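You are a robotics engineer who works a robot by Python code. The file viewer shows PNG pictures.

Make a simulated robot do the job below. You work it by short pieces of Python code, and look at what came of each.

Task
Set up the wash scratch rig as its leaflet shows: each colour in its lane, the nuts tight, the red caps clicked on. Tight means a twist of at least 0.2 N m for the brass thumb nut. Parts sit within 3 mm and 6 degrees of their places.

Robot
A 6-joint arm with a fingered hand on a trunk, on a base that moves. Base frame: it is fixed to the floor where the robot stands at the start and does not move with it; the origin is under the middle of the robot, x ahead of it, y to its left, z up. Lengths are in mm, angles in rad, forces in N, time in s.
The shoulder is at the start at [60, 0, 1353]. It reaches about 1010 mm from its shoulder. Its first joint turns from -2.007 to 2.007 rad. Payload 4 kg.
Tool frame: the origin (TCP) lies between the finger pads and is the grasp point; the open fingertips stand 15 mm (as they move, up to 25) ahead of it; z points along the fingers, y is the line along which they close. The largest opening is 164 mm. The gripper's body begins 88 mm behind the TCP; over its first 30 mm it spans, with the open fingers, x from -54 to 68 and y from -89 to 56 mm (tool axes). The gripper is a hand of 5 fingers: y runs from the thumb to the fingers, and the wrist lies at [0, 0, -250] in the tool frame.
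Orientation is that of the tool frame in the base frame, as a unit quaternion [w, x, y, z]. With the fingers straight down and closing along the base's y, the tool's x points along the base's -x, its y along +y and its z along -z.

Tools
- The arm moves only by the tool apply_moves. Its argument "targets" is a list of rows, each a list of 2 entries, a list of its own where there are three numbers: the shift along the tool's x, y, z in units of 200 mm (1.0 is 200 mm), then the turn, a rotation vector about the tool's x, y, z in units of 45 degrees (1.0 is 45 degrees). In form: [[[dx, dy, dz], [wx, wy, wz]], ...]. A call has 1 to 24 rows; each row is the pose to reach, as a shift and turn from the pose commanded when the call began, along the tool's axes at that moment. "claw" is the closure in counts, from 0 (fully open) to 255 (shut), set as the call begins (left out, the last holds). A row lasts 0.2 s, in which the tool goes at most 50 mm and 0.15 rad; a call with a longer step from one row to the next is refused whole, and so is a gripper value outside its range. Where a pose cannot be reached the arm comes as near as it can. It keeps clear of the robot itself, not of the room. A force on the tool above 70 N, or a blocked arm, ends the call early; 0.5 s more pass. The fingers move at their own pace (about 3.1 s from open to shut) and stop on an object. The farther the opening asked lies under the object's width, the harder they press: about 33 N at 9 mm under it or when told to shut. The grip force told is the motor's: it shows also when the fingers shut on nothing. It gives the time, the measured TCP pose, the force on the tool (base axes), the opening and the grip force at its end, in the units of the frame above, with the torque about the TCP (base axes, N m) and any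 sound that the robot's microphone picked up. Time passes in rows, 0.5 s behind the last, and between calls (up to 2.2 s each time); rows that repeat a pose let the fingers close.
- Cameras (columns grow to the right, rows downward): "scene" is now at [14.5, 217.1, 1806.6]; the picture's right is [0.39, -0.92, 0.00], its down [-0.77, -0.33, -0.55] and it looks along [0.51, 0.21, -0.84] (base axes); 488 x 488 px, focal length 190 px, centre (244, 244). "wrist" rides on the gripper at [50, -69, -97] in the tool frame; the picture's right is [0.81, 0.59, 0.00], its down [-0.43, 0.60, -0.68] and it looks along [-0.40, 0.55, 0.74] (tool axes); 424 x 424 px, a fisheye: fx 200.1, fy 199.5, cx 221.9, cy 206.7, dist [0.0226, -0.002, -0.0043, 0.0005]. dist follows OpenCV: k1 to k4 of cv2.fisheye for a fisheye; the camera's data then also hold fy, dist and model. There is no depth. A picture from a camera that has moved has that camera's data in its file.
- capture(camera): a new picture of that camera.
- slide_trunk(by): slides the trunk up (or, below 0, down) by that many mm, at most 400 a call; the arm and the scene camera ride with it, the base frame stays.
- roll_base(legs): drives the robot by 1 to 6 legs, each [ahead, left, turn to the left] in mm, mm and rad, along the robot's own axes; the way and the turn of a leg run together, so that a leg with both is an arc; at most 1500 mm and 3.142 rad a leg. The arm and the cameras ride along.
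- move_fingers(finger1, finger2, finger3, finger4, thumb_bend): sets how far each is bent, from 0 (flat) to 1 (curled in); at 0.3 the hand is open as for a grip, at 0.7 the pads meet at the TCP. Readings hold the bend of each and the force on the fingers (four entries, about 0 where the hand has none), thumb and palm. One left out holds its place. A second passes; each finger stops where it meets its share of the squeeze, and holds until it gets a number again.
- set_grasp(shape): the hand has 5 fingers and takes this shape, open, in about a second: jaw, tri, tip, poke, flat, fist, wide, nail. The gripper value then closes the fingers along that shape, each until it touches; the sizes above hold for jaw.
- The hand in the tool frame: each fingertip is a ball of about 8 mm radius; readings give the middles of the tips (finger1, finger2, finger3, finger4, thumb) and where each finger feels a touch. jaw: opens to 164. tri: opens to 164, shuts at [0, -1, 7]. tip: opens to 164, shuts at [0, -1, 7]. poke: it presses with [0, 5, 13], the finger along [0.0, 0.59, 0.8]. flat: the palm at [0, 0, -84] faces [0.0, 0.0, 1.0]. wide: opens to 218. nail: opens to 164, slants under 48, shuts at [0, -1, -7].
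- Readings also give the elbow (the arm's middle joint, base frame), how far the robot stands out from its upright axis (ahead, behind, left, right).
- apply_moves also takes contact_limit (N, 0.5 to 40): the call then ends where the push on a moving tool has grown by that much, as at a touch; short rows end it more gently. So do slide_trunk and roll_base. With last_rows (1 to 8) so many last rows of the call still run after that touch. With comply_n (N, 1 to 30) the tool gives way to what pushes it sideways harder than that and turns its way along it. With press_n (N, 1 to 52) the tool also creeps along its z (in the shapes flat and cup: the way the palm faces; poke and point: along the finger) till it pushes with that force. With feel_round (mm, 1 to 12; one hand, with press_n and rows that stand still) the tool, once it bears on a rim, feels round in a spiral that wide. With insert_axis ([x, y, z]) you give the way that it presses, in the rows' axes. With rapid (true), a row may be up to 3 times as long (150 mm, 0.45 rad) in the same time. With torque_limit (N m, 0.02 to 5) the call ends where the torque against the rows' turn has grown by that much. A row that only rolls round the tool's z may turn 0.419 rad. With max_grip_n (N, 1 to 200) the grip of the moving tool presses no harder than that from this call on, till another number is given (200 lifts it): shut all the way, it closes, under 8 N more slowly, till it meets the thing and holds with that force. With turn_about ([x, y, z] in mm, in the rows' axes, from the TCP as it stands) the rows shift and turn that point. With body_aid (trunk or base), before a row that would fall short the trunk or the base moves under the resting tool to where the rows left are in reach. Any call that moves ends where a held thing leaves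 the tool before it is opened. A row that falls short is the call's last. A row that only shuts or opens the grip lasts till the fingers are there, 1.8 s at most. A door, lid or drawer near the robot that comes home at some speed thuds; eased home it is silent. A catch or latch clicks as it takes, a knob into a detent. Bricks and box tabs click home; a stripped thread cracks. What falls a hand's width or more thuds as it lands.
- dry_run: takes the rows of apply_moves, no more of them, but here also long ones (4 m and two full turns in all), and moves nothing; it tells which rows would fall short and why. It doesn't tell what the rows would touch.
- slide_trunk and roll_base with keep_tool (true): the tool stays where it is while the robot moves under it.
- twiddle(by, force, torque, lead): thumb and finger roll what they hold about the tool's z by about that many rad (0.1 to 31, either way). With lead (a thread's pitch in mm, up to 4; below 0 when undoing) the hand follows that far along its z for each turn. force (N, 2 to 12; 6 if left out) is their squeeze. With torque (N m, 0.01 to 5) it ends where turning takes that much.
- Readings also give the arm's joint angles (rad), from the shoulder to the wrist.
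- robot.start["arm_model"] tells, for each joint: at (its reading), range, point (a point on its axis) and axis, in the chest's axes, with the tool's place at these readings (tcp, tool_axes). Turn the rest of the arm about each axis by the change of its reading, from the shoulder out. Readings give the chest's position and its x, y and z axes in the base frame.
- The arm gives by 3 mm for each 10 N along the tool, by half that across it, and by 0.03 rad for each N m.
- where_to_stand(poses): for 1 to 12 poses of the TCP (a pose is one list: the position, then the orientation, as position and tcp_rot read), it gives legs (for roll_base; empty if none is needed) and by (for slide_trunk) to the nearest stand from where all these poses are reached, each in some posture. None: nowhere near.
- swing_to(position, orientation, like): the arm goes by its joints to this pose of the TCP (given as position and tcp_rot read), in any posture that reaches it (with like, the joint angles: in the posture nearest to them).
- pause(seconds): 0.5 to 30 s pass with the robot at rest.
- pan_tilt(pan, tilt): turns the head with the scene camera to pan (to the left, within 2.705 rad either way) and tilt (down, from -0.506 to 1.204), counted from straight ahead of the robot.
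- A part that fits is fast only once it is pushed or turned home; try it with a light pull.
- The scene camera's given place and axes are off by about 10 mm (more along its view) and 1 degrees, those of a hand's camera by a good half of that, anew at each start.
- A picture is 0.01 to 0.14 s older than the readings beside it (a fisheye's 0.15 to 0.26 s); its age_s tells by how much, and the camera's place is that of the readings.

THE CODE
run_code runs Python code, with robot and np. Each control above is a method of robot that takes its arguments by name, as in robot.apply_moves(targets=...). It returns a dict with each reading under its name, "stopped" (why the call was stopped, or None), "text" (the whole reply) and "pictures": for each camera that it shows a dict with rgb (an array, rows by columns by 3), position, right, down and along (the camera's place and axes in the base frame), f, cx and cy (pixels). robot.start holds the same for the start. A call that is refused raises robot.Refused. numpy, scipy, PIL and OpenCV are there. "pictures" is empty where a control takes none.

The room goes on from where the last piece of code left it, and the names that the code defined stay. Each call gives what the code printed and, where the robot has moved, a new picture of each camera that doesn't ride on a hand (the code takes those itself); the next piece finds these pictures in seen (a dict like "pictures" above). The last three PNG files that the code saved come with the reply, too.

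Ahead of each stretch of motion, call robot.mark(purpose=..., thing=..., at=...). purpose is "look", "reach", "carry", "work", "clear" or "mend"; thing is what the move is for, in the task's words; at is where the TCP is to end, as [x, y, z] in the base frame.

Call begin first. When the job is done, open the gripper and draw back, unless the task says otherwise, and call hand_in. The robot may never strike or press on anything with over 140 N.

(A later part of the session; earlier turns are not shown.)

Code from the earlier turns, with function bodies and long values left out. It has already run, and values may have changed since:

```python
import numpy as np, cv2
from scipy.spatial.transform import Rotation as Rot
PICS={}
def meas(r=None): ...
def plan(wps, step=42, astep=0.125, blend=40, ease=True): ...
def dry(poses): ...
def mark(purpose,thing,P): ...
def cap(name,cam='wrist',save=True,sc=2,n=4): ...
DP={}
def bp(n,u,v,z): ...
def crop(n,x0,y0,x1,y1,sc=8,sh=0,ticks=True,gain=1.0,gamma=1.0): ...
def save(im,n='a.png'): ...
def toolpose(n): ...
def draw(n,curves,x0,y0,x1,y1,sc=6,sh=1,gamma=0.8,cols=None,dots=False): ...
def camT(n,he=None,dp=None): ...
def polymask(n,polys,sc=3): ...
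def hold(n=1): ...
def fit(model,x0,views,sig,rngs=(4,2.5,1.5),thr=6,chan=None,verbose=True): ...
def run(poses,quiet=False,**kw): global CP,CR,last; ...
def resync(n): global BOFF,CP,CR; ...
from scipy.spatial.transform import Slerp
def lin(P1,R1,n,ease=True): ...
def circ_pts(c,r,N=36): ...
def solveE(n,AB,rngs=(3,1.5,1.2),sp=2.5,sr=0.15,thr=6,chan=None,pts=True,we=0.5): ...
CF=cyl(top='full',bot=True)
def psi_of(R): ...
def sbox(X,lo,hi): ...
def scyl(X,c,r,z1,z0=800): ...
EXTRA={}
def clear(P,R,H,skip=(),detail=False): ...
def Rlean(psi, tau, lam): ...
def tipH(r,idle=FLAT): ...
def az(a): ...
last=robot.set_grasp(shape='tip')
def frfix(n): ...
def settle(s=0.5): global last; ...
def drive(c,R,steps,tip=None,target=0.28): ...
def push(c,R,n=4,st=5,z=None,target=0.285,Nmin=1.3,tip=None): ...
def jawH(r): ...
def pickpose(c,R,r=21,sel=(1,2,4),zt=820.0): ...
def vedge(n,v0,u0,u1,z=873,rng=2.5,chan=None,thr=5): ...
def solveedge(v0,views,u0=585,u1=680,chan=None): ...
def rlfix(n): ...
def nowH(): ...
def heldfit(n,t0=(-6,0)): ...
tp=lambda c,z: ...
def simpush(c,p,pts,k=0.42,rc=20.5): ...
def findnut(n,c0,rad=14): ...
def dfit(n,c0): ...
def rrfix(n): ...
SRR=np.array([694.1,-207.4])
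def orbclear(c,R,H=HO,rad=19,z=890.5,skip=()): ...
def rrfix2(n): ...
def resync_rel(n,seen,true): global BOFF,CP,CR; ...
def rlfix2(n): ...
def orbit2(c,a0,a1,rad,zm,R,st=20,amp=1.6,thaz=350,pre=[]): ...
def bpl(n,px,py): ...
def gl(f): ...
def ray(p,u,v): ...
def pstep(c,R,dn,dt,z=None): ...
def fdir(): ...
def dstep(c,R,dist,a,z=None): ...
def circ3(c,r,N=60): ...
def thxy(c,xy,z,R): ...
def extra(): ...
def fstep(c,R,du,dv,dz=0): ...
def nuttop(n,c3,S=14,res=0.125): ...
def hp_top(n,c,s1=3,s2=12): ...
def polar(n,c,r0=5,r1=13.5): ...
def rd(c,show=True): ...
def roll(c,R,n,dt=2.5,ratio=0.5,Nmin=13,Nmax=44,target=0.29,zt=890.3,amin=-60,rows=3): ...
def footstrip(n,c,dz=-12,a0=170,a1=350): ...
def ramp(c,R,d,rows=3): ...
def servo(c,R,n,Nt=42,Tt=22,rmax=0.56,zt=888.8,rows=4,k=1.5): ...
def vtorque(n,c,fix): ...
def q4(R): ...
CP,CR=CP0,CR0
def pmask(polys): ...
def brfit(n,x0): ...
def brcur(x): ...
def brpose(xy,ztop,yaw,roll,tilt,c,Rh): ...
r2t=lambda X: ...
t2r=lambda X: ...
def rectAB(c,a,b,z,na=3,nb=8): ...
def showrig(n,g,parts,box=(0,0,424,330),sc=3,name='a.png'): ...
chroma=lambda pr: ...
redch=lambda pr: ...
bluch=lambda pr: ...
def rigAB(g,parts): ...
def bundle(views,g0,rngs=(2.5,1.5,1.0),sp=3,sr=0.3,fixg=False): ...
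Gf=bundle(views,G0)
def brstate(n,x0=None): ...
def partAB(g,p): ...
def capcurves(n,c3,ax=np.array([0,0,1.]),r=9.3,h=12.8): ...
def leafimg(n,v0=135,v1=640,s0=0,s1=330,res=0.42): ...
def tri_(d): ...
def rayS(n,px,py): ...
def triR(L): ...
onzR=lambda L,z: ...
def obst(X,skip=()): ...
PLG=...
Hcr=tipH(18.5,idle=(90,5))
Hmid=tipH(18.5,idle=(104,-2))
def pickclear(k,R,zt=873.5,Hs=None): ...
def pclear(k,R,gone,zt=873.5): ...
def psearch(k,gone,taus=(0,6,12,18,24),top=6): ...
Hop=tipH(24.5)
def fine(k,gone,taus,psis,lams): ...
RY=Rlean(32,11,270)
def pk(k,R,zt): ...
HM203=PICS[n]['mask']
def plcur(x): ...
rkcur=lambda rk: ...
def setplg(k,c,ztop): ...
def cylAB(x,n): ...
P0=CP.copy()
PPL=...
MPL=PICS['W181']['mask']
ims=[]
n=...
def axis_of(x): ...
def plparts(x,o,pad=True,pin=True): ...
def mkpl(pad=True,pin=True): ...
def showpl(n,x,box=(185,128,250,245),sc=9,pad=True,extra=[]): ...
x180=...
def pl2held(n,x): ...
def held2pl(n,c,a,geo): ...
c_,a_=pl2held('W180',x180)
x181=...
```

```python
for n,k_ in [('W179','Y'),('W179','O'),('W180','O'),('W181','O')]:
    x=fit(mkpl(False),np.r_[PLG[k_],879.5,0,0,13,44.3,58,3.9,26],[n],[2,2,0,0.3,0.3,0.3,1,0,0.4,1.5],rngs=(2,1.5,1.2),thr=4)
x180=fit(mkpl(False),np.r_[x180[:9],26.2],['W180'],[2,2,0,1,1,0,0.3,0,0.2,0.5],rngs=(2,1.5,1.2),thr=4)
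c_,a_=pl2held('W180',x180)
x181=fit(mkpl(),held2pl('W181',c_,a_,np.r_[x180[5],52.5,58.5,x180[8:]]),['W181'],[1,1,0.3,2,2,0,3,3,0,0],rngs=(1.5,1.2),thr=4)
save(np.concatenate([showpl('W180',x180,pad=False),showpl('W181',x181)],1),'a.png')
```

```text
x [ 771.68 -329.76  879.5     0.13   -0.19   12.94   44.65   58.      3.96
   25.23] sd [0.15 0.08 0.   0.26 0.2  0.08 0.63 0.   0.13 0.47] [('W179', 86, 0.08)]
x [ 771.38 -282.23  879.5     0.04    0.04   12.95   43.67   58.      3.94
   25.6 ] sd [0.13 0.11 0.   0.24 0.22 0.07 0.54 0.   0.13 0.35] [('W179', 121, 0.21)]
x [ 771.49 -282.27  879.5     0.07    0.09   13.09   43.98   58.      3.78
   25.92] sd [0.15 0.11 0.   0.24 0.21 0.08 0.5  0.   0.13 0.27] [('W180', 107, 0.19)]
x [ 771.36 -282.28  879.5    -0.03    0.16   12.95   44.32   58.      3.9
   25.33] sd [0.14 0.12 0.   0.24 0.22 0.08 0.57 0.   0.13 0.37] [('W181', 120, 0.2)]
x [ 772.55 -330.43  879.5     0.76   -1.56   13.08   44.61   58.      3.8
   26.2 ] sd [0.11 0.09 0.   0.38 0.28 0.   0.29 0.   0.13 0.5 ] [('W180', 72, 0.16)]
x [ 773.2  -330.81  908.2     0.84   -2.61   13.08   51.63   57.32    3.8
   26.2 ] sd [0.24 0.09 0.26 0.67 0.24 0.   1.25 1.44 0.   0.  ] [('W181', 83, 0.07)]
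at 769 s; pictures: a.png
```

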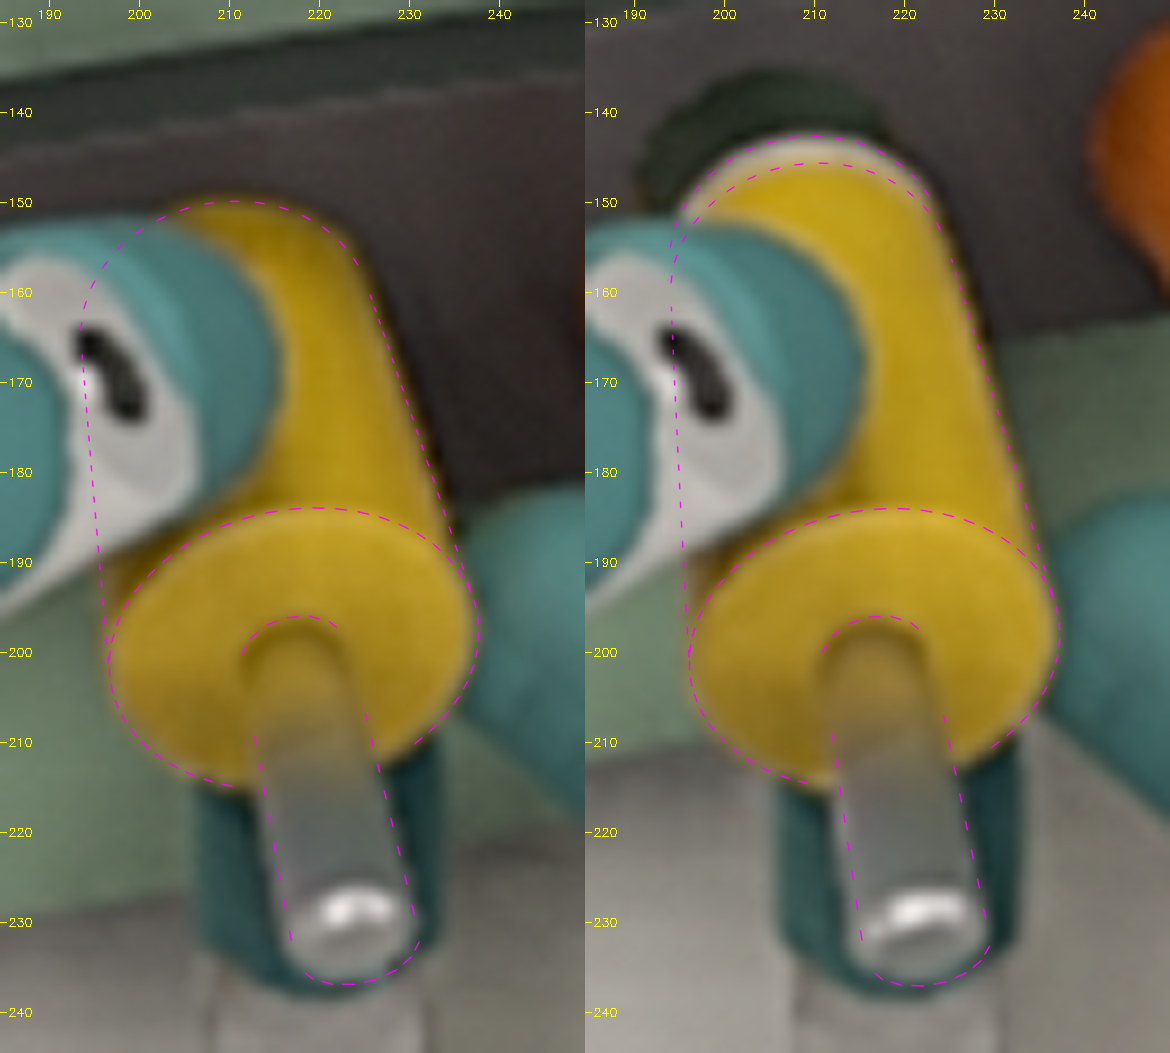

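```python
GEO=np.array([13.05,53.3,59.2,3.85,26.0])
def plfit(n,c,a,sig=(1,1,0.4,2.5,2.5)):
    x=fit(mkpl(),held2pl(n,c,a,GEO),[n],list(sig)+[0,0,0,0,0],rngs=(2.5,1.5,1.2),thr=4); return (x,)+pl2held(n,x)
x181,cP,aP=plfit('W181',*pl2held('W181',x181))
LANE={k:r2t([0,v_,0])[:2] for k,v_ in zip('YGOP',(105,35,-35,-105))}; print(LANE)
def upright(R,a,psi=None):
    A=R@a; w=np.cross(A,[0,0,1.]); Rr=Rot.from_rotvec(w/max(np.linalg.norm(w),1e-9)*np.arccos(np.clip(A[2],-1,1))).as_matrix()@R
    if psi is not None: Rr=Rot.from_euler('z',psi-psi_of(Rr),degrees=True).as_matrix()@Rr
    return Rr
def placeclear(k,R,c,r=17.5,ro=25):
    P=np.r_[LANE[k],932.5]-R@c
    return [round(float(min(clear(P+[0,0,dz],R,H,skip=('bridge',)),9+clear(P+[0,0,dz],R,(H[0][np.isin(H[2],(0,1,2,9,10,11))],H[1][np.isin(H[2],(0,1,2,9,10,11))],H[2][np.isin(H[2],(0,1,2,9,10,11))]))-9)),1) for H,dz in [(tipH(r,idle=(90,5)),0),(tipH(r,idle=(104,-2)),0),(tipH(ro),0),(tipH(ro),20)]]
Rcur=toolpose('W181')[1]
for psi in range(-40,51,10): print(psi,placeclear('Y',upright(Rcur,aP,psi),cP))
```

```text
x [ 773.35 -330.81  908.06    0.01   -2.82   13.05   53.3    59.2     3.85
   26.  ] sd [0.26 0.09 0.31 0.22 0.21 0.   0.   0.   0.   0.  ] [('W181', 84, 0.13)]
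{'Y': array([629.77,  52.45]), 'G': array([630.29, -17.55]), 'O': array([630.81, -87.55]), 'P': array([ 631.33, -157.55])}
-40 [18.3, 18.3, 17.6, 22.7]
-30 [22.6, 22.6, 22.2, 26.4]
-20 [25.3, 26.0, 26.7, 30.4]
-10 [12.9, 20.6, 24.9, 31.2]
0 [-0.9, 5.2, 13.2, 27.4]
10 [-7.6, -2.5, 4.3, 24.0]
20 [-7.6, -2.5, 4.3, 21.1]
30 [-7.6, -2.5, 4.5, 19.0]
40 [2.3, 8.0, 4.0, 17.8]
50 [7.3, 7.3, 3.0, 17.5]
at 769 s; pictures: none, as the robot has not moved
```

```python
resync('W181')
def carrypath(k,Rp,c,a,gap=7.5,via=None):
    Ph=np.r_[LANE[k],915.5+gap+59.2]-Rp@c
    Pa=np.r_[CP[:2],985]; d=Ph[:2]-CP[:2]; d/=np.linalg.norm(d)
    Rm=Slerp([0,1],Rot.from_matrix([CR,Rp]))(0.15).as_matrix()
    wps=[(Pa,CR),(np.r_[CP[:2]+35*d,1012],Rm),(np.r_[Ph[:2]-12*d,1010],Rp),(Ph+[0,0,10],Rp),(Ph,Rp)]
    ps=plan(wps,step=42,blend=22); o=[]
    for P_,R_ in ps:
        pts=P_+R_@c-np.outer(np.linspace(0,59.2,8),R_@a); ring=np.vstack([pts+13*az(q) if len(az(0))==3 else pts+np.r_[13*az(q),0] for q in range(0,360,45)])
        D=obst(ring,('prack',)); o.append((round(float(min(v.min() for v in D.values()))),round(float(clear(P_,R_,Hcr)))))
    print(o); return ps,Ph
RpY=upright(CR,aP,-20)
ps,Ph=carrypath('Y',RpY,cP,aP)
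mark('carry','yellow plunger',Ph-[0,0,50])
run(ps); settle()
n='W182'; cap(n,sc=2); print(last['fingertips'])
```

```text
resync [ 771.29 -329.17  908.75] BOFF [ 0.84  1.29 -1.35]
[(20, 12), (26, 24), (34, 28), (47, 40), (26, 55), (23, 68), (22, 68), (26, 68), (35, 60), (38, 69), (35, 69), (35, 70), (33, 72), (17, 58), (7, 50)]
t 773.4  pos [628.4   56.86 987.2 ] err [-1.41  1.76  4.39] rerr [0.09 0.56 0.36] F [ 0.02  0.22 -0.8 ] Tq [ 0.03 -0.02 -0.02] w 20.7 gf 13.8
   ['touch: [-, [6.0, 9.0, 6.4], [-9.8, 11.0, 5.7], -, [-1.5, -12.6, 6.5]]']
[[90.3, -29.2, 5.5], [10.4, 12.8, 5.5], [-12.0, 15.9, 5.5], [-98.9, -32.0, -0.9], [0.1, -18.5, 6.8]]
at 774 s; pictures: scene, W182.png
```

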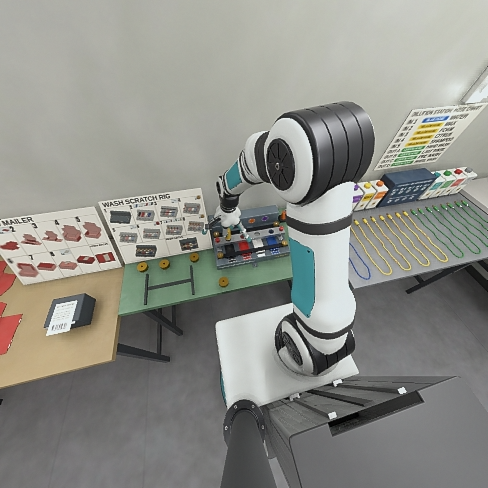

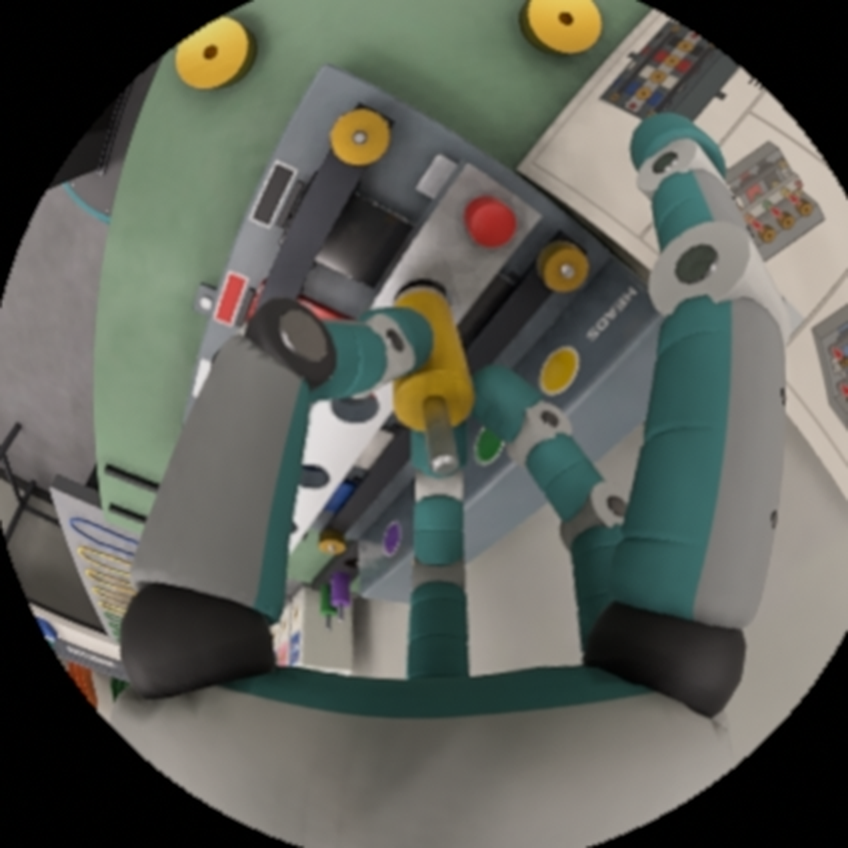

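```python
_partAB2=partAB
def partAB(g,p):
    if p[0]=='bedge':   # bridge top long edges
        vs=np.arange(p[1],p[2],6.0); A=np.array([[s_*20.6,v_,915.5] for s_ in (-1,1) for v_ in vs]); return r2t(A),r2t(A+[0,0.2,0]),None
    return _partAB2(g,p)
MPLp=MPL|pmask([[(385,300),(400,282),(425,280),(448,298),(478,390),(470,436),(395,430)]])
ALLP=[('lab',35),('lab',-35),('lab',-105),('nut',-62,155.05),('nut',62,155.05),('nut',-62,-155.05),('nut',62,-155.05),('disc',105),('disc',35),('disc',-35),('disc',-105)]
def plstate(n,k,c,a,parts,prev=None):
    DP[n]=np.zeros(6) if prev is None else DP[prev].copy(); PICS[n]['mask']=MPLp
    bundle({n:parts},Gf,rngs=(4,2.5,1.5,1.0),fixg=True); PICS[n]['mask']=MPL
    x,c,a=plfit(n,c,a); b=x[:3]-59.2*axis_of(x); print('bottom - hole',b-np.r_[LANE[k],915.5])
    save(showpl(n,x,box=(180,120,255,245),sc=8,extra=[circ3(np.r_[LANE[k],915.5],13.35)]),'a.png')
    return x,c,a
PYp=ALLP+[('hole',35),('hole',-35),('bedge',125,168)]
x,cP,aP=plstate('W182','Y',cP,aP,PYp)
showrig('W182',Gf,PYp,box=(80,40,340,300),sc=4,name='b.png')
```

```text
W182 227 0.16 TCP [627.29  56.04 987.92] rot [0.06 0.38 0.48] dp [-0.88 -0.64 -0.54 -0.16 -0.21  0.15] sd [0.16 0.12 0.15 0.1  0.14 0.05]
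x [627.45  53.13 987.49   0.42  -0.66  13.05  53.3   59.2    3.85  26.  ] sd [0.18 0.23 0.31 0.25 0.25 0.   0.   0.   0.   0.  ] [('W182', 82, 0.19)]
bottom - hole [-2.76  1.37 12.8 ]
at 774 s; pictures: a.png, b.png
```

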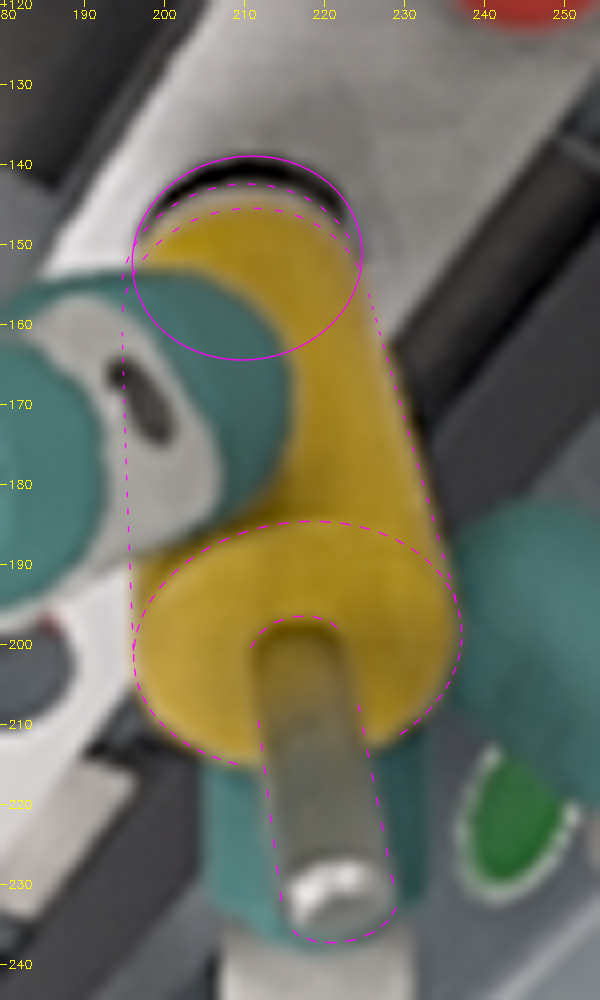

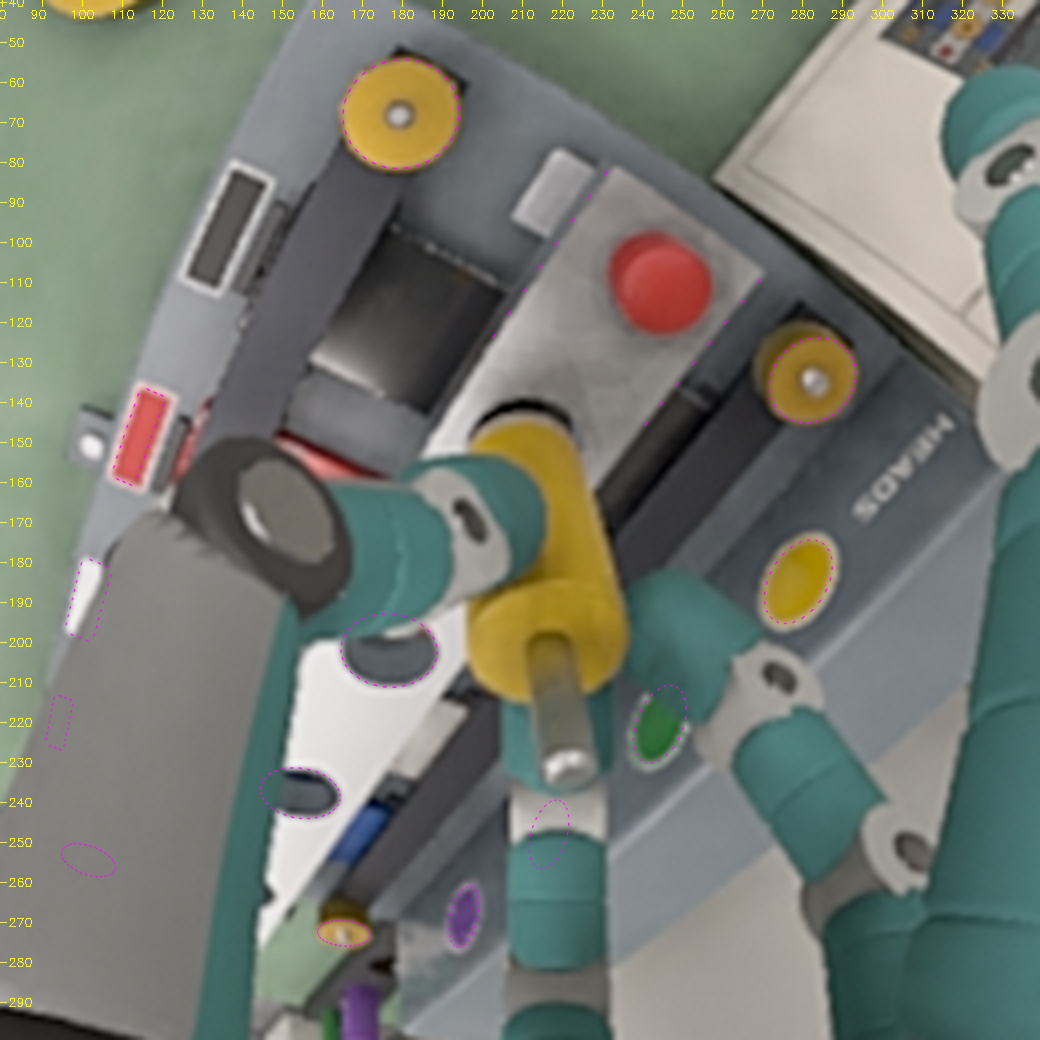

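```python
def pltarget(k,gap,c,a):
    R=upright(CR,a); return np.r_[LANE[k],915.5+gap+59.2]-R@c,R
resync('W182'); Pt,Rt=pltarget('Y',3,cP,aP)
run(lin(Pt,Rt,3)); settle()
n='W183'; cap(n,sc=2,save=False); x,cP,aP=plstate(n,'Y',cP,aP,PYp,'W182')
```

```text
resync [627.29  56.04 987.92] BOFF [ 1.07  0.96 -0.72]
t 775.0  pos [630.19  55.57 976.6 ] err [ 0.58  0.2  -1.5 ] rerr [-0.01 -0.15 -0.18] F [-0.15 -0.84  0.1 ] Tq [ 0.   -0.01  0.01] w 20.8 gf 13.7
   ['touch: [-, [6.2, 9.0, 4.9], [-9.6, 10.6, 5.7], -, [-1.3, -12.6, 7.6]]']
W183 237 0.13 TCP [630.07  54.18 977.13] rot [-0.14 -0.3   0.04] dp [-0.23 -0.95 -0.32 -0.26 -0.24  0.44] sd [0.13 0.1  0.13 0.08 0.12 0.05]
x [630.02  51.37 976.81  -0.83   0.18  13.05  53.3   59.2    3.85  26.  ] sd [0.18 0.23 0.32 0.23 0.24 0.   0.   0.   0.   0.  ] [('W183', 80, 0.18)]
bottom - hole [ 1.1  -1.26  2.12]
at 776 s; pictures: scene, a.png
```

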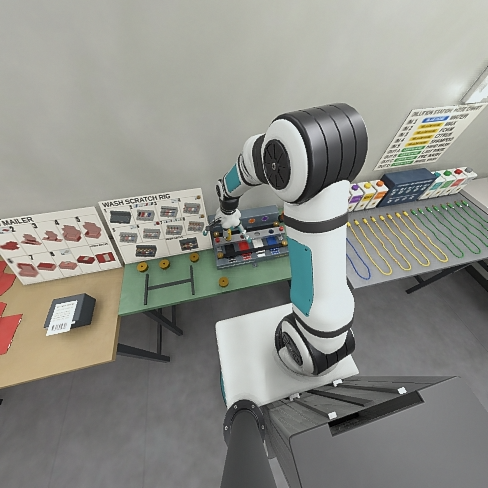

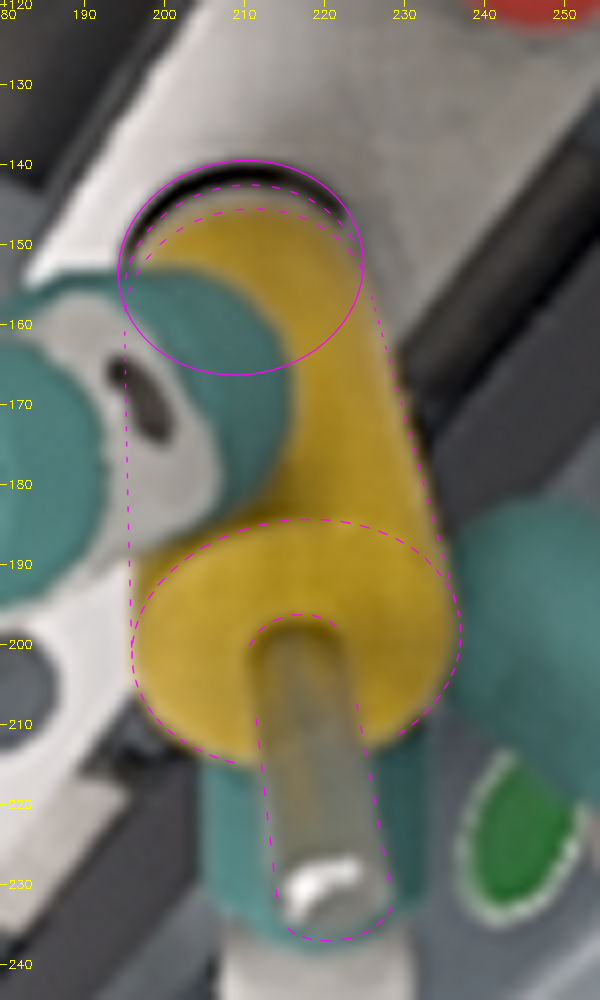

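```python
resync('W183'); Pt,Rt=pltarget('Y',0,cP,aP)
run([(Pt+[0,0,dz],Rt) for dz in (1.8,0.5,-1,-2.5,-4,-6)],contact_limit=2.5,max_grip_n=22)
print(CP-Pt); settle()
n='W184'; cap(n,sc=2,save=False); x,cP,aP=plstate(n,'Y',cP,aP,PYp,'W183')
```

```text
resync [630.07  54.18 977.13] BOFF [ 0.16  1.26 -0.33]
t 777.2  pos [630.85  56.69 966.2 ] err [ 1.03  1.43 -2.82] rerr [ 0.    0.2  -0.19] F [ 0.38  0.24 -0.3 ] Tq [-0.02 -0.01 -0.01] w 20.7 gf 21.7
   ['touch: [-, [6.2, 8.2, 4.7], [-8.7, 10.9, 5.7], -, [-1.3, -11.7, 6.1]]']
[ 0.  0. -6.]
W184 244 0.19 TCP [630.73  55.17 967.1 ] rot [-0.01  0.13 -0.  ] dp [-0.42 -1.19  0.08 -0.18 -0.11  0.29] sd [0.12 0.1  0.12 0.09 0.12 0.05]
x [630.93  52.2  966.88   0.57  -0.49  13.05  53.3   59.2    3.85  26.  ] sd [0.18 0.23 0.32 0.27 0.26 0.   0.   0.   0.   0.  ] [('W184', 74, 0.19)]
bottom - hole [ 0.57  0.26 -7.82]
at 778 s; pictures: scene, a.png
```

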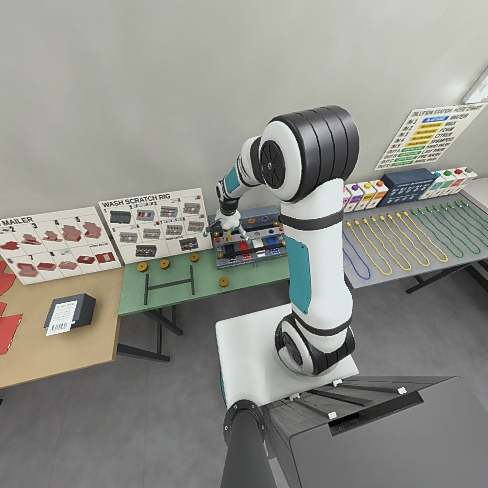

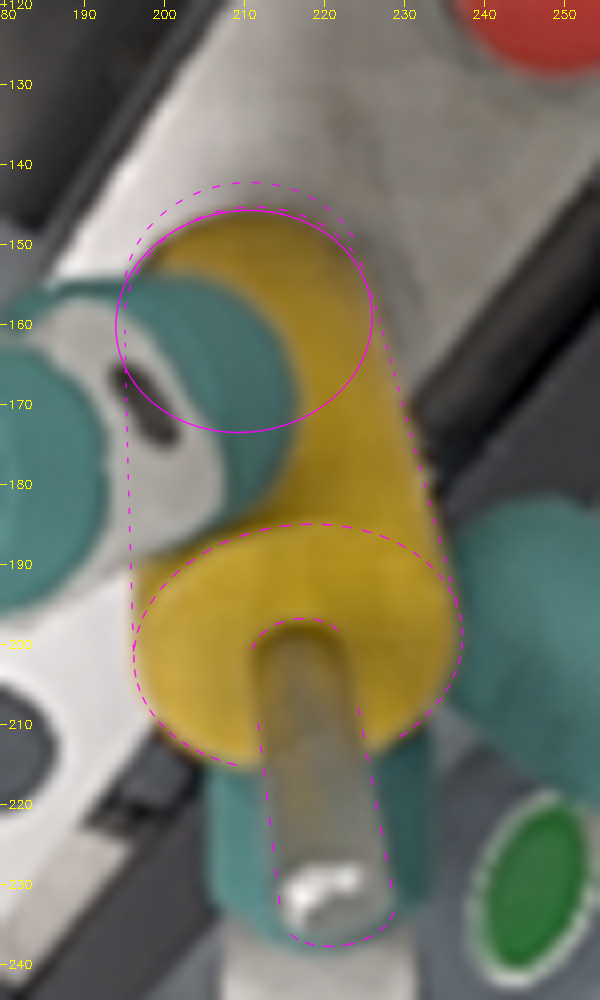

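```python
resync('W184')
def plsink(k,c,a,x):
    d=np.r_[LANE[k]-x[:2],0]*0.6; P0=CP.copy(); tot=x[2]-932.3
    ds=list(np.arange(5,tot-4,5))+[tot-3,tot-1.5,tot,tot+1.2,tot+2.4]
    run([(P0+d*min(1,q/15)-[0,0,q],CR) for q in ds],contact_limit=4); print('top at',(CP+CR@c)[2],last.get('touch'))
plsink('Y',cP,aP,x)
```

```text
resync [630.73  55.17 967.1 ] BOFF [ 0.12  1.52 -0.9 ]
t 780.5 STOP pos [631.29  57.24 933.8 ] err [ 1.26  1.92 -0.9 ] rerr [ 0.18  0.25 -0.1 ] F [-0.23  0.6   0.9 ] Tq [0.04 0.   0.01] w 20.7 gf 21.7
   ['touch: [-, [6.2, 9.4, 4.4], [-8.4, 11.4, 6.1], -, [-1.6, -12.8, 6.4]]', "stopped in row 11: the force on the tool changed by as much as was asked; the commanded pose now lies on the row's line, as far along as the tool got"]
top at 934.4797156882538 [None, [6.2, 9.4, 4.4], [-8.4, 11.4, 6.1], None, [-1.6, -12.8, 6.4]]
at 780 s; pictures: scene
```

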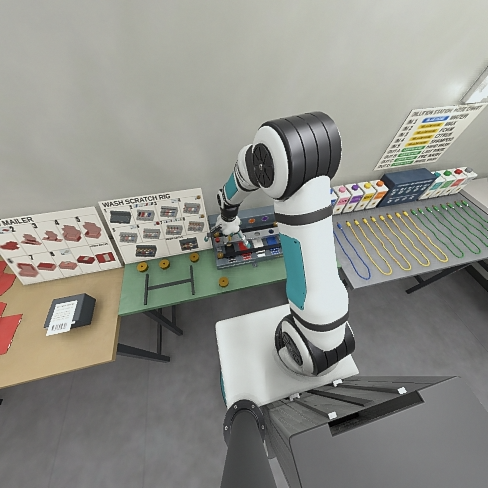

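```python
print([t2r(bp('W178',*p,820.)) for p in [(290,141),(293,60)]],t2r(bp('W178',343,193,929.)),t2r(bp('W179',301,149,820.)))
EXTRA['jug']=lambda X: sbox(X,(738,-900,800),(860,-482,956))
xg=fit(mkpl(False),np.r_[PLG['G'],879.5,0,0,13,44.3,58,3.9,25.7],['W180','W181'],[3,3,0,0,0,0,0,0,0,0],rngs=(3,1.5,1.2),thr=4)
PLG['G']=xg[:2]; PLG['P']=(PLG['Y']+PLG['G'])/2; print(PLG)
for k_ in 'OPG': setplg(k_,PLG[k_],879.5)
EXTRA['plY']=lambda X: np.minimum(scyl(X,LANE['Y'],13,932.7),scyl(X,LANE['Y'],3.9,958.7))
def pclear(k,R,gone,zt=873.5):
    P=np.r_[PLG[k],zt]-R@np.array([0,0,6.2]); sk=('pl'+k,'leaf','panel','w1','w2','w3','w4','tab','rack','nutFL','nutRL','capL')+tuple('pl'+g for g in gone); m=99
    for H,dz in [(Hop,0),(Hmid,0),(Hop,25),(Hcr,20),(Hcr,45)]:
        m=min(m,clear(P+[0,0,dz],R,H,skip=sk))
        if m<0: break
    return m
for k_,g_ in [('O',''),('P',''),('P','O'),('G','OP')]:
    fine(k_,g_,(0,5,10,14),range(-55,60,3),range(0,360,30))
```

```text
[array([ 160.12, -176.72,  820.  ]), array([  63.03, -179.55,  820.  ])] [ 153.86 -181.75  929.  ] [ 158.93 -176.63  820.  ]
x [ 772.25 -425.88  879.5     0.      0.     13.     44.3    58.      3.9
   25.7 ] sd [0.08 0.11 0.   0.   0.   0.   0.   0.   0.   0.  ] [('W180', 64, 0.29), ('W181', 70, 0.17)]
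{'O': array([ 771.4, -282.2]), 'Y': array([ 771.4, -329.7]), 'P': array([ 771.82, -377.79]), 'G': array([ 772.25, -425.88])}
  O gone  [(6.7, -43, 0, 0), (4.8, -40, 0, 0), (4.5, -46, 0, 0)]
  O gone  [(10.6, -43, 5, 270), (10.1, -43, 5, 300), (8.9, -40, 5, 330)]
  O gone  [(12.8, -46, 10, 270), (12.0, -43, 10, 270), (11.7, -46, 10, 240)]
  O gone  [(16.4, -46, 14, 270), (14.5, -49, 14, 270), (12.5, -43, 14, 270)]
  P gone  [(2.4, 56, 0, 0), (-0.3, -13, 0, 0), (-0.5, -7, 0, 0)]
  P gone  [(3.8, 56, 5, 120), (3.7, -7, 5, 270), (3.6, -7, 5, 240)]
  P gone  [(5.2, 56, 10, 120), (4.9, -7, 10, 240), (4.7, 56, 10, 150)]
  P gone  [(6.6, 56, 14, 120), (6.1, 56, 14, 150), (5.7, 53, 14, 90)]
  P gone O [(10.4, -10, 0, 0), (9.9, -13, 0, 0), (8.1, -16, 0, 0)]
  P gone O [(12.0, -10, 5, 120), (11.8, -10, 5, 150), (11.8, -10, 5, 90)]
  P gone O [(13.0, -10, 10, 90), (12.8, -10, 10, 120), (12.2, -10, 10, 150)]
  P gone O [(13.4, -10, 14, 120), (12.7, -10, 14, 90), (12.5, -10, 14, 150)]
  G gone OP [(-0.6, -22, 0, 0), (-2.1, -25, 0, 0), (-3.4, -28, 0, 0)]
  G gone OP [(3.4, -22, 5, 90), (2.9, -22, 5, 120), (2.8, -19, 5, 150)]
  G gone OP [(7.8, -22, 10, 90), (7.3, -19, 10, 120), (6.8, -22, 10, 120)]
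  G gone OP [(11.0, -19, 14, 120), (10.1, -22, 14, 120), (10.0, -25, 14, 90)]
at 780 s; pictures: none, as the robot has not moved
```

```python
import inspect
print(CP,psi_of(CR),CR, cP,aP, GEO)
print(meas(), last['gripper_width'], last.get('finger_tips') or [k for k in last.keys()])
```

```text
[630.03  55.31 934.7 ] -19.430461692396317 [[ 0.32  0.94  0.09]
 [ 0.94 -0.33  0.07]
 [ 0.1   0.07 -0.99]] [-2.74  1.16  0.02] [ 0.1   0.08 -0.99] [13.05 53.3  59.2   3.85 26.  ]
(array([631.29,  57.24, 933.8 ]), array([[ 0.33,  0.94,  0.09],
       [ 0.94, -0.33,  0.08],
       [ 0.1 ,  0.06, -0.99]])) 20.7 ['stopped', 'text', 'time', 'position', 'tcp_rot', 'ft_force', 'wrist_torque', 'gripper_width', 'finger_force', 'shape', 'bend', 'finger forces', 'fingertips', 'touch', 'joint angles', 'elbow', "joints allow a turn about the tool's z of", 'trunk travel left (down, up)', 'robot x, y, heading', 'stands out', 'chest position', 'chest axes', 'head pan, tilt', 'stopped in row 11', 'pictures']
at 780 s; pictures: none, as the robot has not moved
```

View /tmp/W184.png

```text
The path /tmp/W184.png does not exist. Please provide a valid path.
```

```python
import os; print(os.getcwd())
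RO=Rlean(-43,5,270); PO=pk('O',RO,873.0); print(PO)
Hop203=tipH(25,idle=(90,5))
P0=CP.copy()
wps=[(P0+[0,0,42],CR),(np.r_[P0[:2]+[8,-25],1005],CR),(np.r_[PO[:2]+[-15,10],1000],RO),(PO+[0,0,70],RO),(PO+[0,0,52],RO)]
ps=plan(wps,step=42,blend=25)
for P_,R_ in ps: print(P_,round(psi_of(R_)),clear(P_,R_,Hop203,detail=18),clear(P_,R_,tipH(25),detail=18))
for dz in (40,30,20,10,0): print(dz,clear(PO+[0,0,dz],RO,tipH(25),detail=15,skip=('plO',)),clear(PO+[0,0,dz],RO,Hop203,detail=15,skip=('plO',)))
dry(ps)
```

```text
/workdir/runs/start0
[ 771.4  -282.74  879.18]
[630.03  55.31 950.2 ] -19 {'plY': (6.6, 'f3D')} {'plY': (6.6, 'f3D')}
[631.75  49.93 980.3 ] -19 {'plY': (14.4, 'thD')} {'plY': (14.4, 'thD')}
[ 641.43   21.88 1003.13] -20 {} {}
[ 655.4   -14.14 1004.27] -23 {} {}
[ 669.49  -50.23 1003.67] -26 {} {}
[ 683.58  -86.31 1003.08] -28 {} {}
[ 697.68 -122.39 1002.48] -31 {} {}
[ 711.77 -158.48 1001.89] -34 {} {}
[ 725.87 -194.56 1001.29] -37 {} {}
[ 739.96 -230.65 1000.69] -40 {} {}
[ 754.56 -265.71  995.98] -43 {} {}
[ 767.07 -279.85  963.46] -43 {} {}
[ 771.39 -282.73  940.86] -43 {'house': (17.6, 'f1D')} {}
[ 771.4  -282.74  931.18] -43 {'house': (14.0, 'f1D')} {}
40 {} {'house': (13.1, 'f1D')}
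30 {} {'house': (12.4, 'f1D')}
20 {'house': (12.6, 'thM')} {'house': (10.9, 'f1M')}
10 {'house': (10.5, 'thP')} {'house': (9.2, 'f1M')}
0 {'house': (10.4, 'f1P')} {'house': (7.7, 'f1P')}
every row is in reach
fingertips at the last pose, as now bent (base frame): [[797.0, 244.0, 931.0], [821.0, 158.0, 922.0], [819.0, 137.0, 920.0], [753.0, 61.0, 923.0], [789.0, 154.0, 923.0]]
at 780 s; pictures: scene
```

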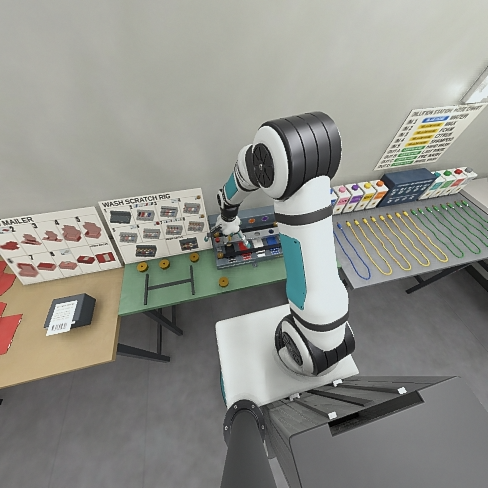

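```python
mark('clear','yellow plunger',P0+[0,0,45])
run(hold(3),claw=203)
print(last['gripper_width'],last['touch'],last['fingertips'])
assert last['gripper_width']>31
mark('reach','orange plunger',PO)
run(ps)
settle()
p=cap('W185'); PICS['W185']['mask']=HM203
print(last['fingertips'])
```

```text
t 782.1  pos [631.19  57.07 933.6 ] err [ 1.16  1.75 -1.1 ] rerr [ 0.    0.07 -0.11] F [ 0.18 -0.69 -0.1 ] Tq [ 0.02 -0.02 -0.02] w 34.9 gf 0.1
   ['mean force: [0.16, 0.2, 0.71]']
Traceback (most recent call last):
  File "code441", line 3, in <module>
    print(last['gripper_width'],last['touch'],last['fingertips'])
                                ~~~~^^^^^^^^^
KeyError: 'touch'
at 782 s; pictures: scene
```

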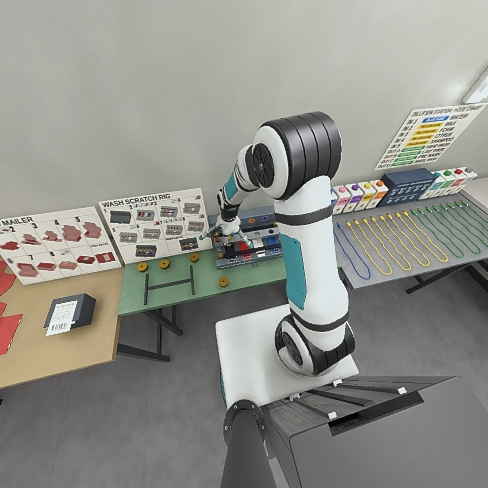

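```python
mark('reach','orange plunger',PO)
run(ps)
settle()
p=cap('W185'); PICS['W185']['mask']=HM203
print(last['fingertips'])
```

```text
t 786.0  pos [ 770.39 -280.59  928.  ] err [-1.01  2.16 -3.18] rerr [ 0.41  0.2  -0.07] F [ 0.07  0.31 -0.1 ] Tq [-0.02  0.   -0.04] w 34.3 gf 0.1
[[112.8, -36.9, -11.1], [14.4, 20.2, 5.5], [-14.6, 19.4, 6.0], [-112.7, -35.7, -10.7], [-0.1, -24.3, 6.0]]
at 787 s; pictures: scene, W185.png
```

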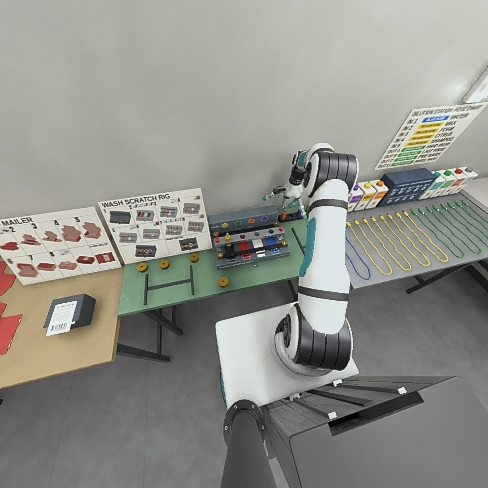

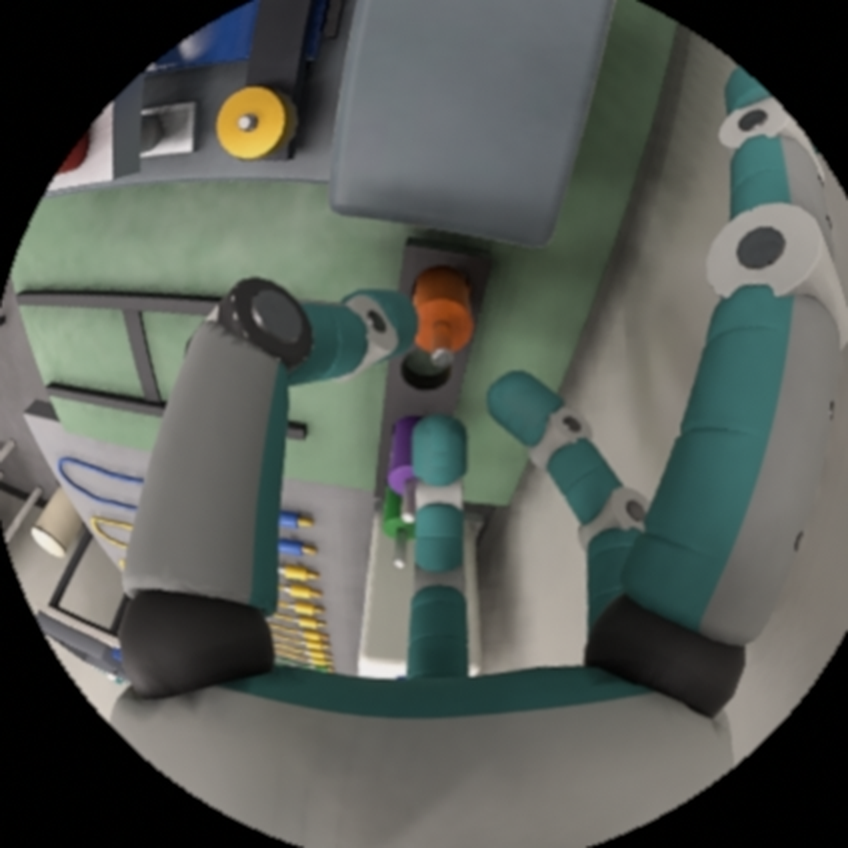

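```python
n='W185'
prevs=[k for k in DP if k.startswith('W17') or k.startswith('W18')]
print({k:DP[k].round(3) for k in prevs})
DP[n]=np.zeros(6)
solveE(n,[circ_pts(np.r_[SRR,892.7],12.65,48),cylAB(np.r_[PLG['O'],879.5,12.95,44],n)],rngs=(6,4,2.5,1.5,1.2))
```

```text
{'W17': array([ 0.  , -0.19,  0.18,  0.  ,  0.  , -0.  ]), 'W170': array([-0.39, -0.49,  0.23, -0.  , -0.  ,  0.  ]), 'W171': array([-0.13, -0.69, -0.38,  0.  , -0.  ,  0.  ]), 'W172': array([-0.85, -0.27, -0.35, -0.  , -0.  ,  0.  ]), 'W173': array([ 0.78,  0.14,  0.43,  0.  , -0.  ,  0.  ]), 'W174': array([ 0.78,  0.14,  0.43,  0.  , -0.  ,  0.  ]), 'W175': array([-0.15, -0.27, -0.85, -0.  ,  0.  ,  0.  ]), 'W176': array([ 0.08, -0.91, -0.41, -0.  ,  0.  ,  0.  ]), 'W177': array([-0.42,  0.47, -0.17, -0.  , -0.  ,  0.  ]), 'W178': array([-0.01, -1.37, -1.16, -0.  , -0.  ,  0.  ]), 'W179': array([-0.16, -0.54, -0.5 ,  0.  , -0.  , -0.  ]), 'W180': array([-0.37, -1.1 ,  1.29, -0.  , -0.  , -0.  ]), 'W181': array([-0.66, -1.62,  0.97, -0.01, -0.  , -0.  ]), 'W182': array([-0.88, -0.64, -0.54, -0.  , -0.  ,  0.  ]), 'W183': array([-0.23, -0.95, -0.32, -0.  , -0.  ,  0.  ]), 'W184': array([-0.42, -1.19,  0.08, -0.  , -0.  ,  0.  ])}
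W185 TCP [ 770.87 -282.55  928.6 ] rot [-0.05  0.17 -0.56] off [-0.53  0.19 -2.57] sd [0.15 0.16 0.16] edges 201 0.21 {}
at 787 s; pictures: none, as the robot has not moved
```

```python
save(draw(n,[circ3(np.r_[PLG['O'],879.5],12.95),circ3(np.r_[SRR,892.7],12.65),circ3(np.r_[PLG['O'],905.5],3.85),circ3(np.r_[PLG['P'],905.5],3.85),circ3(np.r_[PLG['G'],905.5],3.85)],100,30,260,300,sc=4),'a.png')
resync(n)
```

```text
resync [ 770.87 -282.55  928.6 ] BOFF [-0.39  1.91 -0.6 ]
at 787 s; pictures: a.png
```

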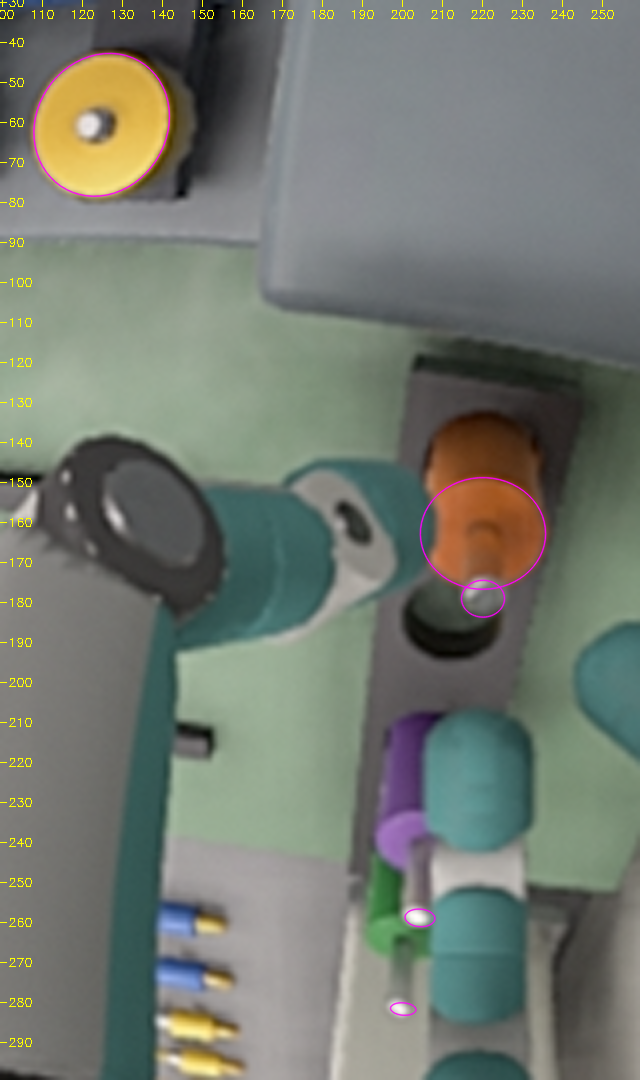

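```python
run(lin(PO,RO,6),contact_limit=3)
settle(); p=cap('W186'); n='W186'; PICS[n]['mask']=HM203; DP[n]=DP['W185'].copy()
print(last.get('touch'))
x=fit(CF,np.r_[PLG['O'],879.5,12.95,44],[n],[2,2,2,0,0],rngs=(5,3,1.5))
save(draw(n,[circ3(x[:3],12.95),circ3(np.r_[x[:2],x[2]+26],3.85)],150,100,290,280,sc=5),'a.png')
P,R=toolpose(n)[:2]; print(P, R.T@(x[:3]-P))
```

```text
t 789.0  pos [ 772.59 -281.19  877.3 ] err [ 1.19  1.55 -1.88] rerr [ 0.35 -0.18  0.39] F [ 0.6   0.23 -0.6 ] Tq [0.01 0.   0.02] w 34.3 gf 0.0
None
x [ 772.58 -281.72  881.37   12.95   44.  ] sd [0.08 0.27 0.47 0.   0.  ] [('W186', 132, 0.34)]
[ 772.01 -283.73  878.27] [ 2.06 -1.12 -2.92]
at 790 s; pictures: scene, W186.png, a.png
```

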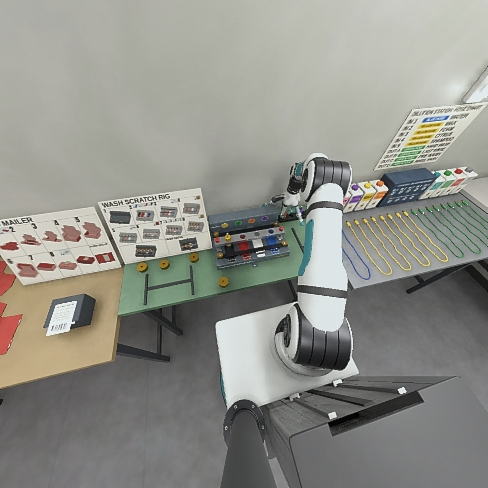

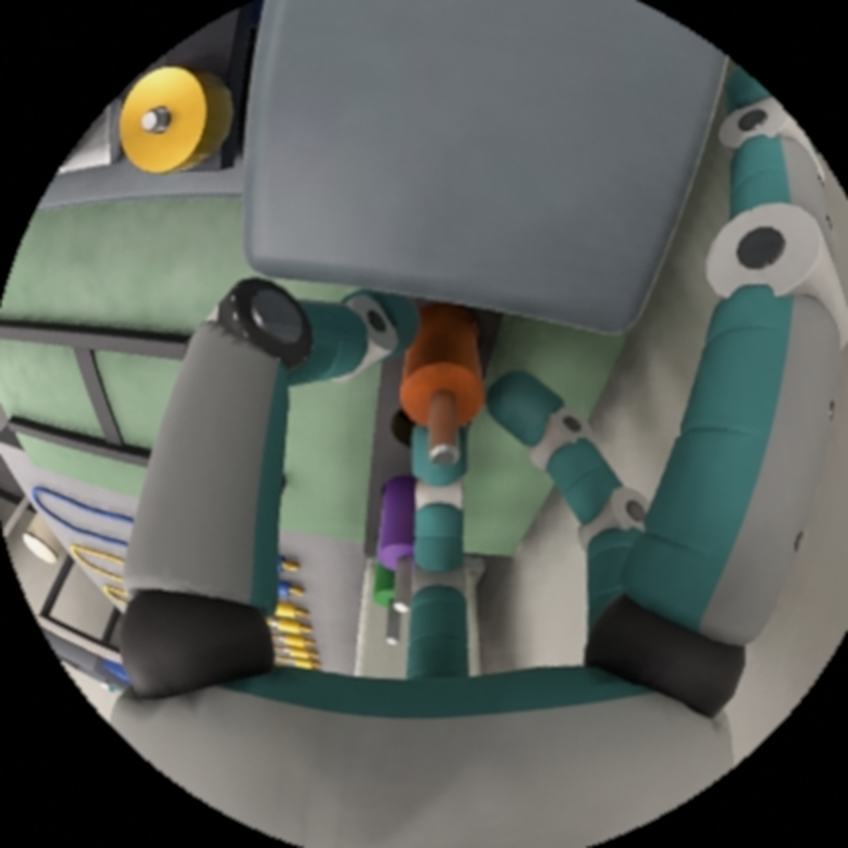

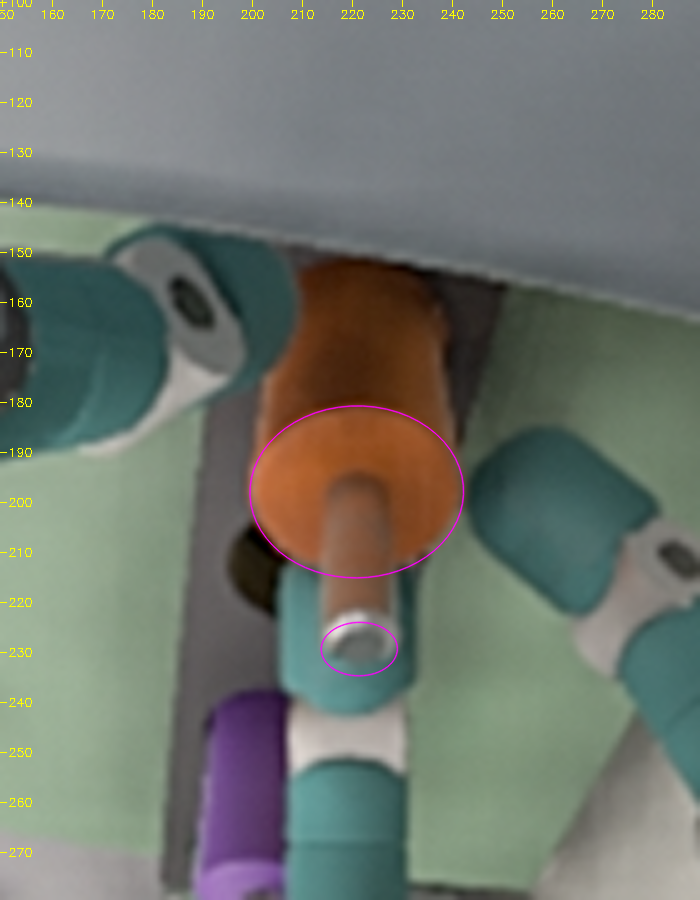

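```python
x=fit(mkpl(False,True),np.r_[PLG['O'],879.5,0,0,13.05,53.3,59.2,3.85,26.],[n],[2,2,1,0.3,0.3,0,0,0,0,0],rngs=(3,1.5,1.2),thr=4)
save(showpl(n,x,box=(180,140,265,250),sc=8,pad=False),'a.png'); print(R.T@(x[:3]-P), x[:3]-P)
```

```text
x [ 772.75 -282.99  879.57   -0.03   -0.05   13.05   53.3    59.2     3.85
   26.  ] sd [0.11 0.35 0.55 0.24 0.27 0.   0.   0.   0.   0.  ] [('W186', 66, 0.2)]
[ 1.13 -0.04 -1.23] [0.74 0.75 1.3 ]
at 790 s; pictures: a.png
```

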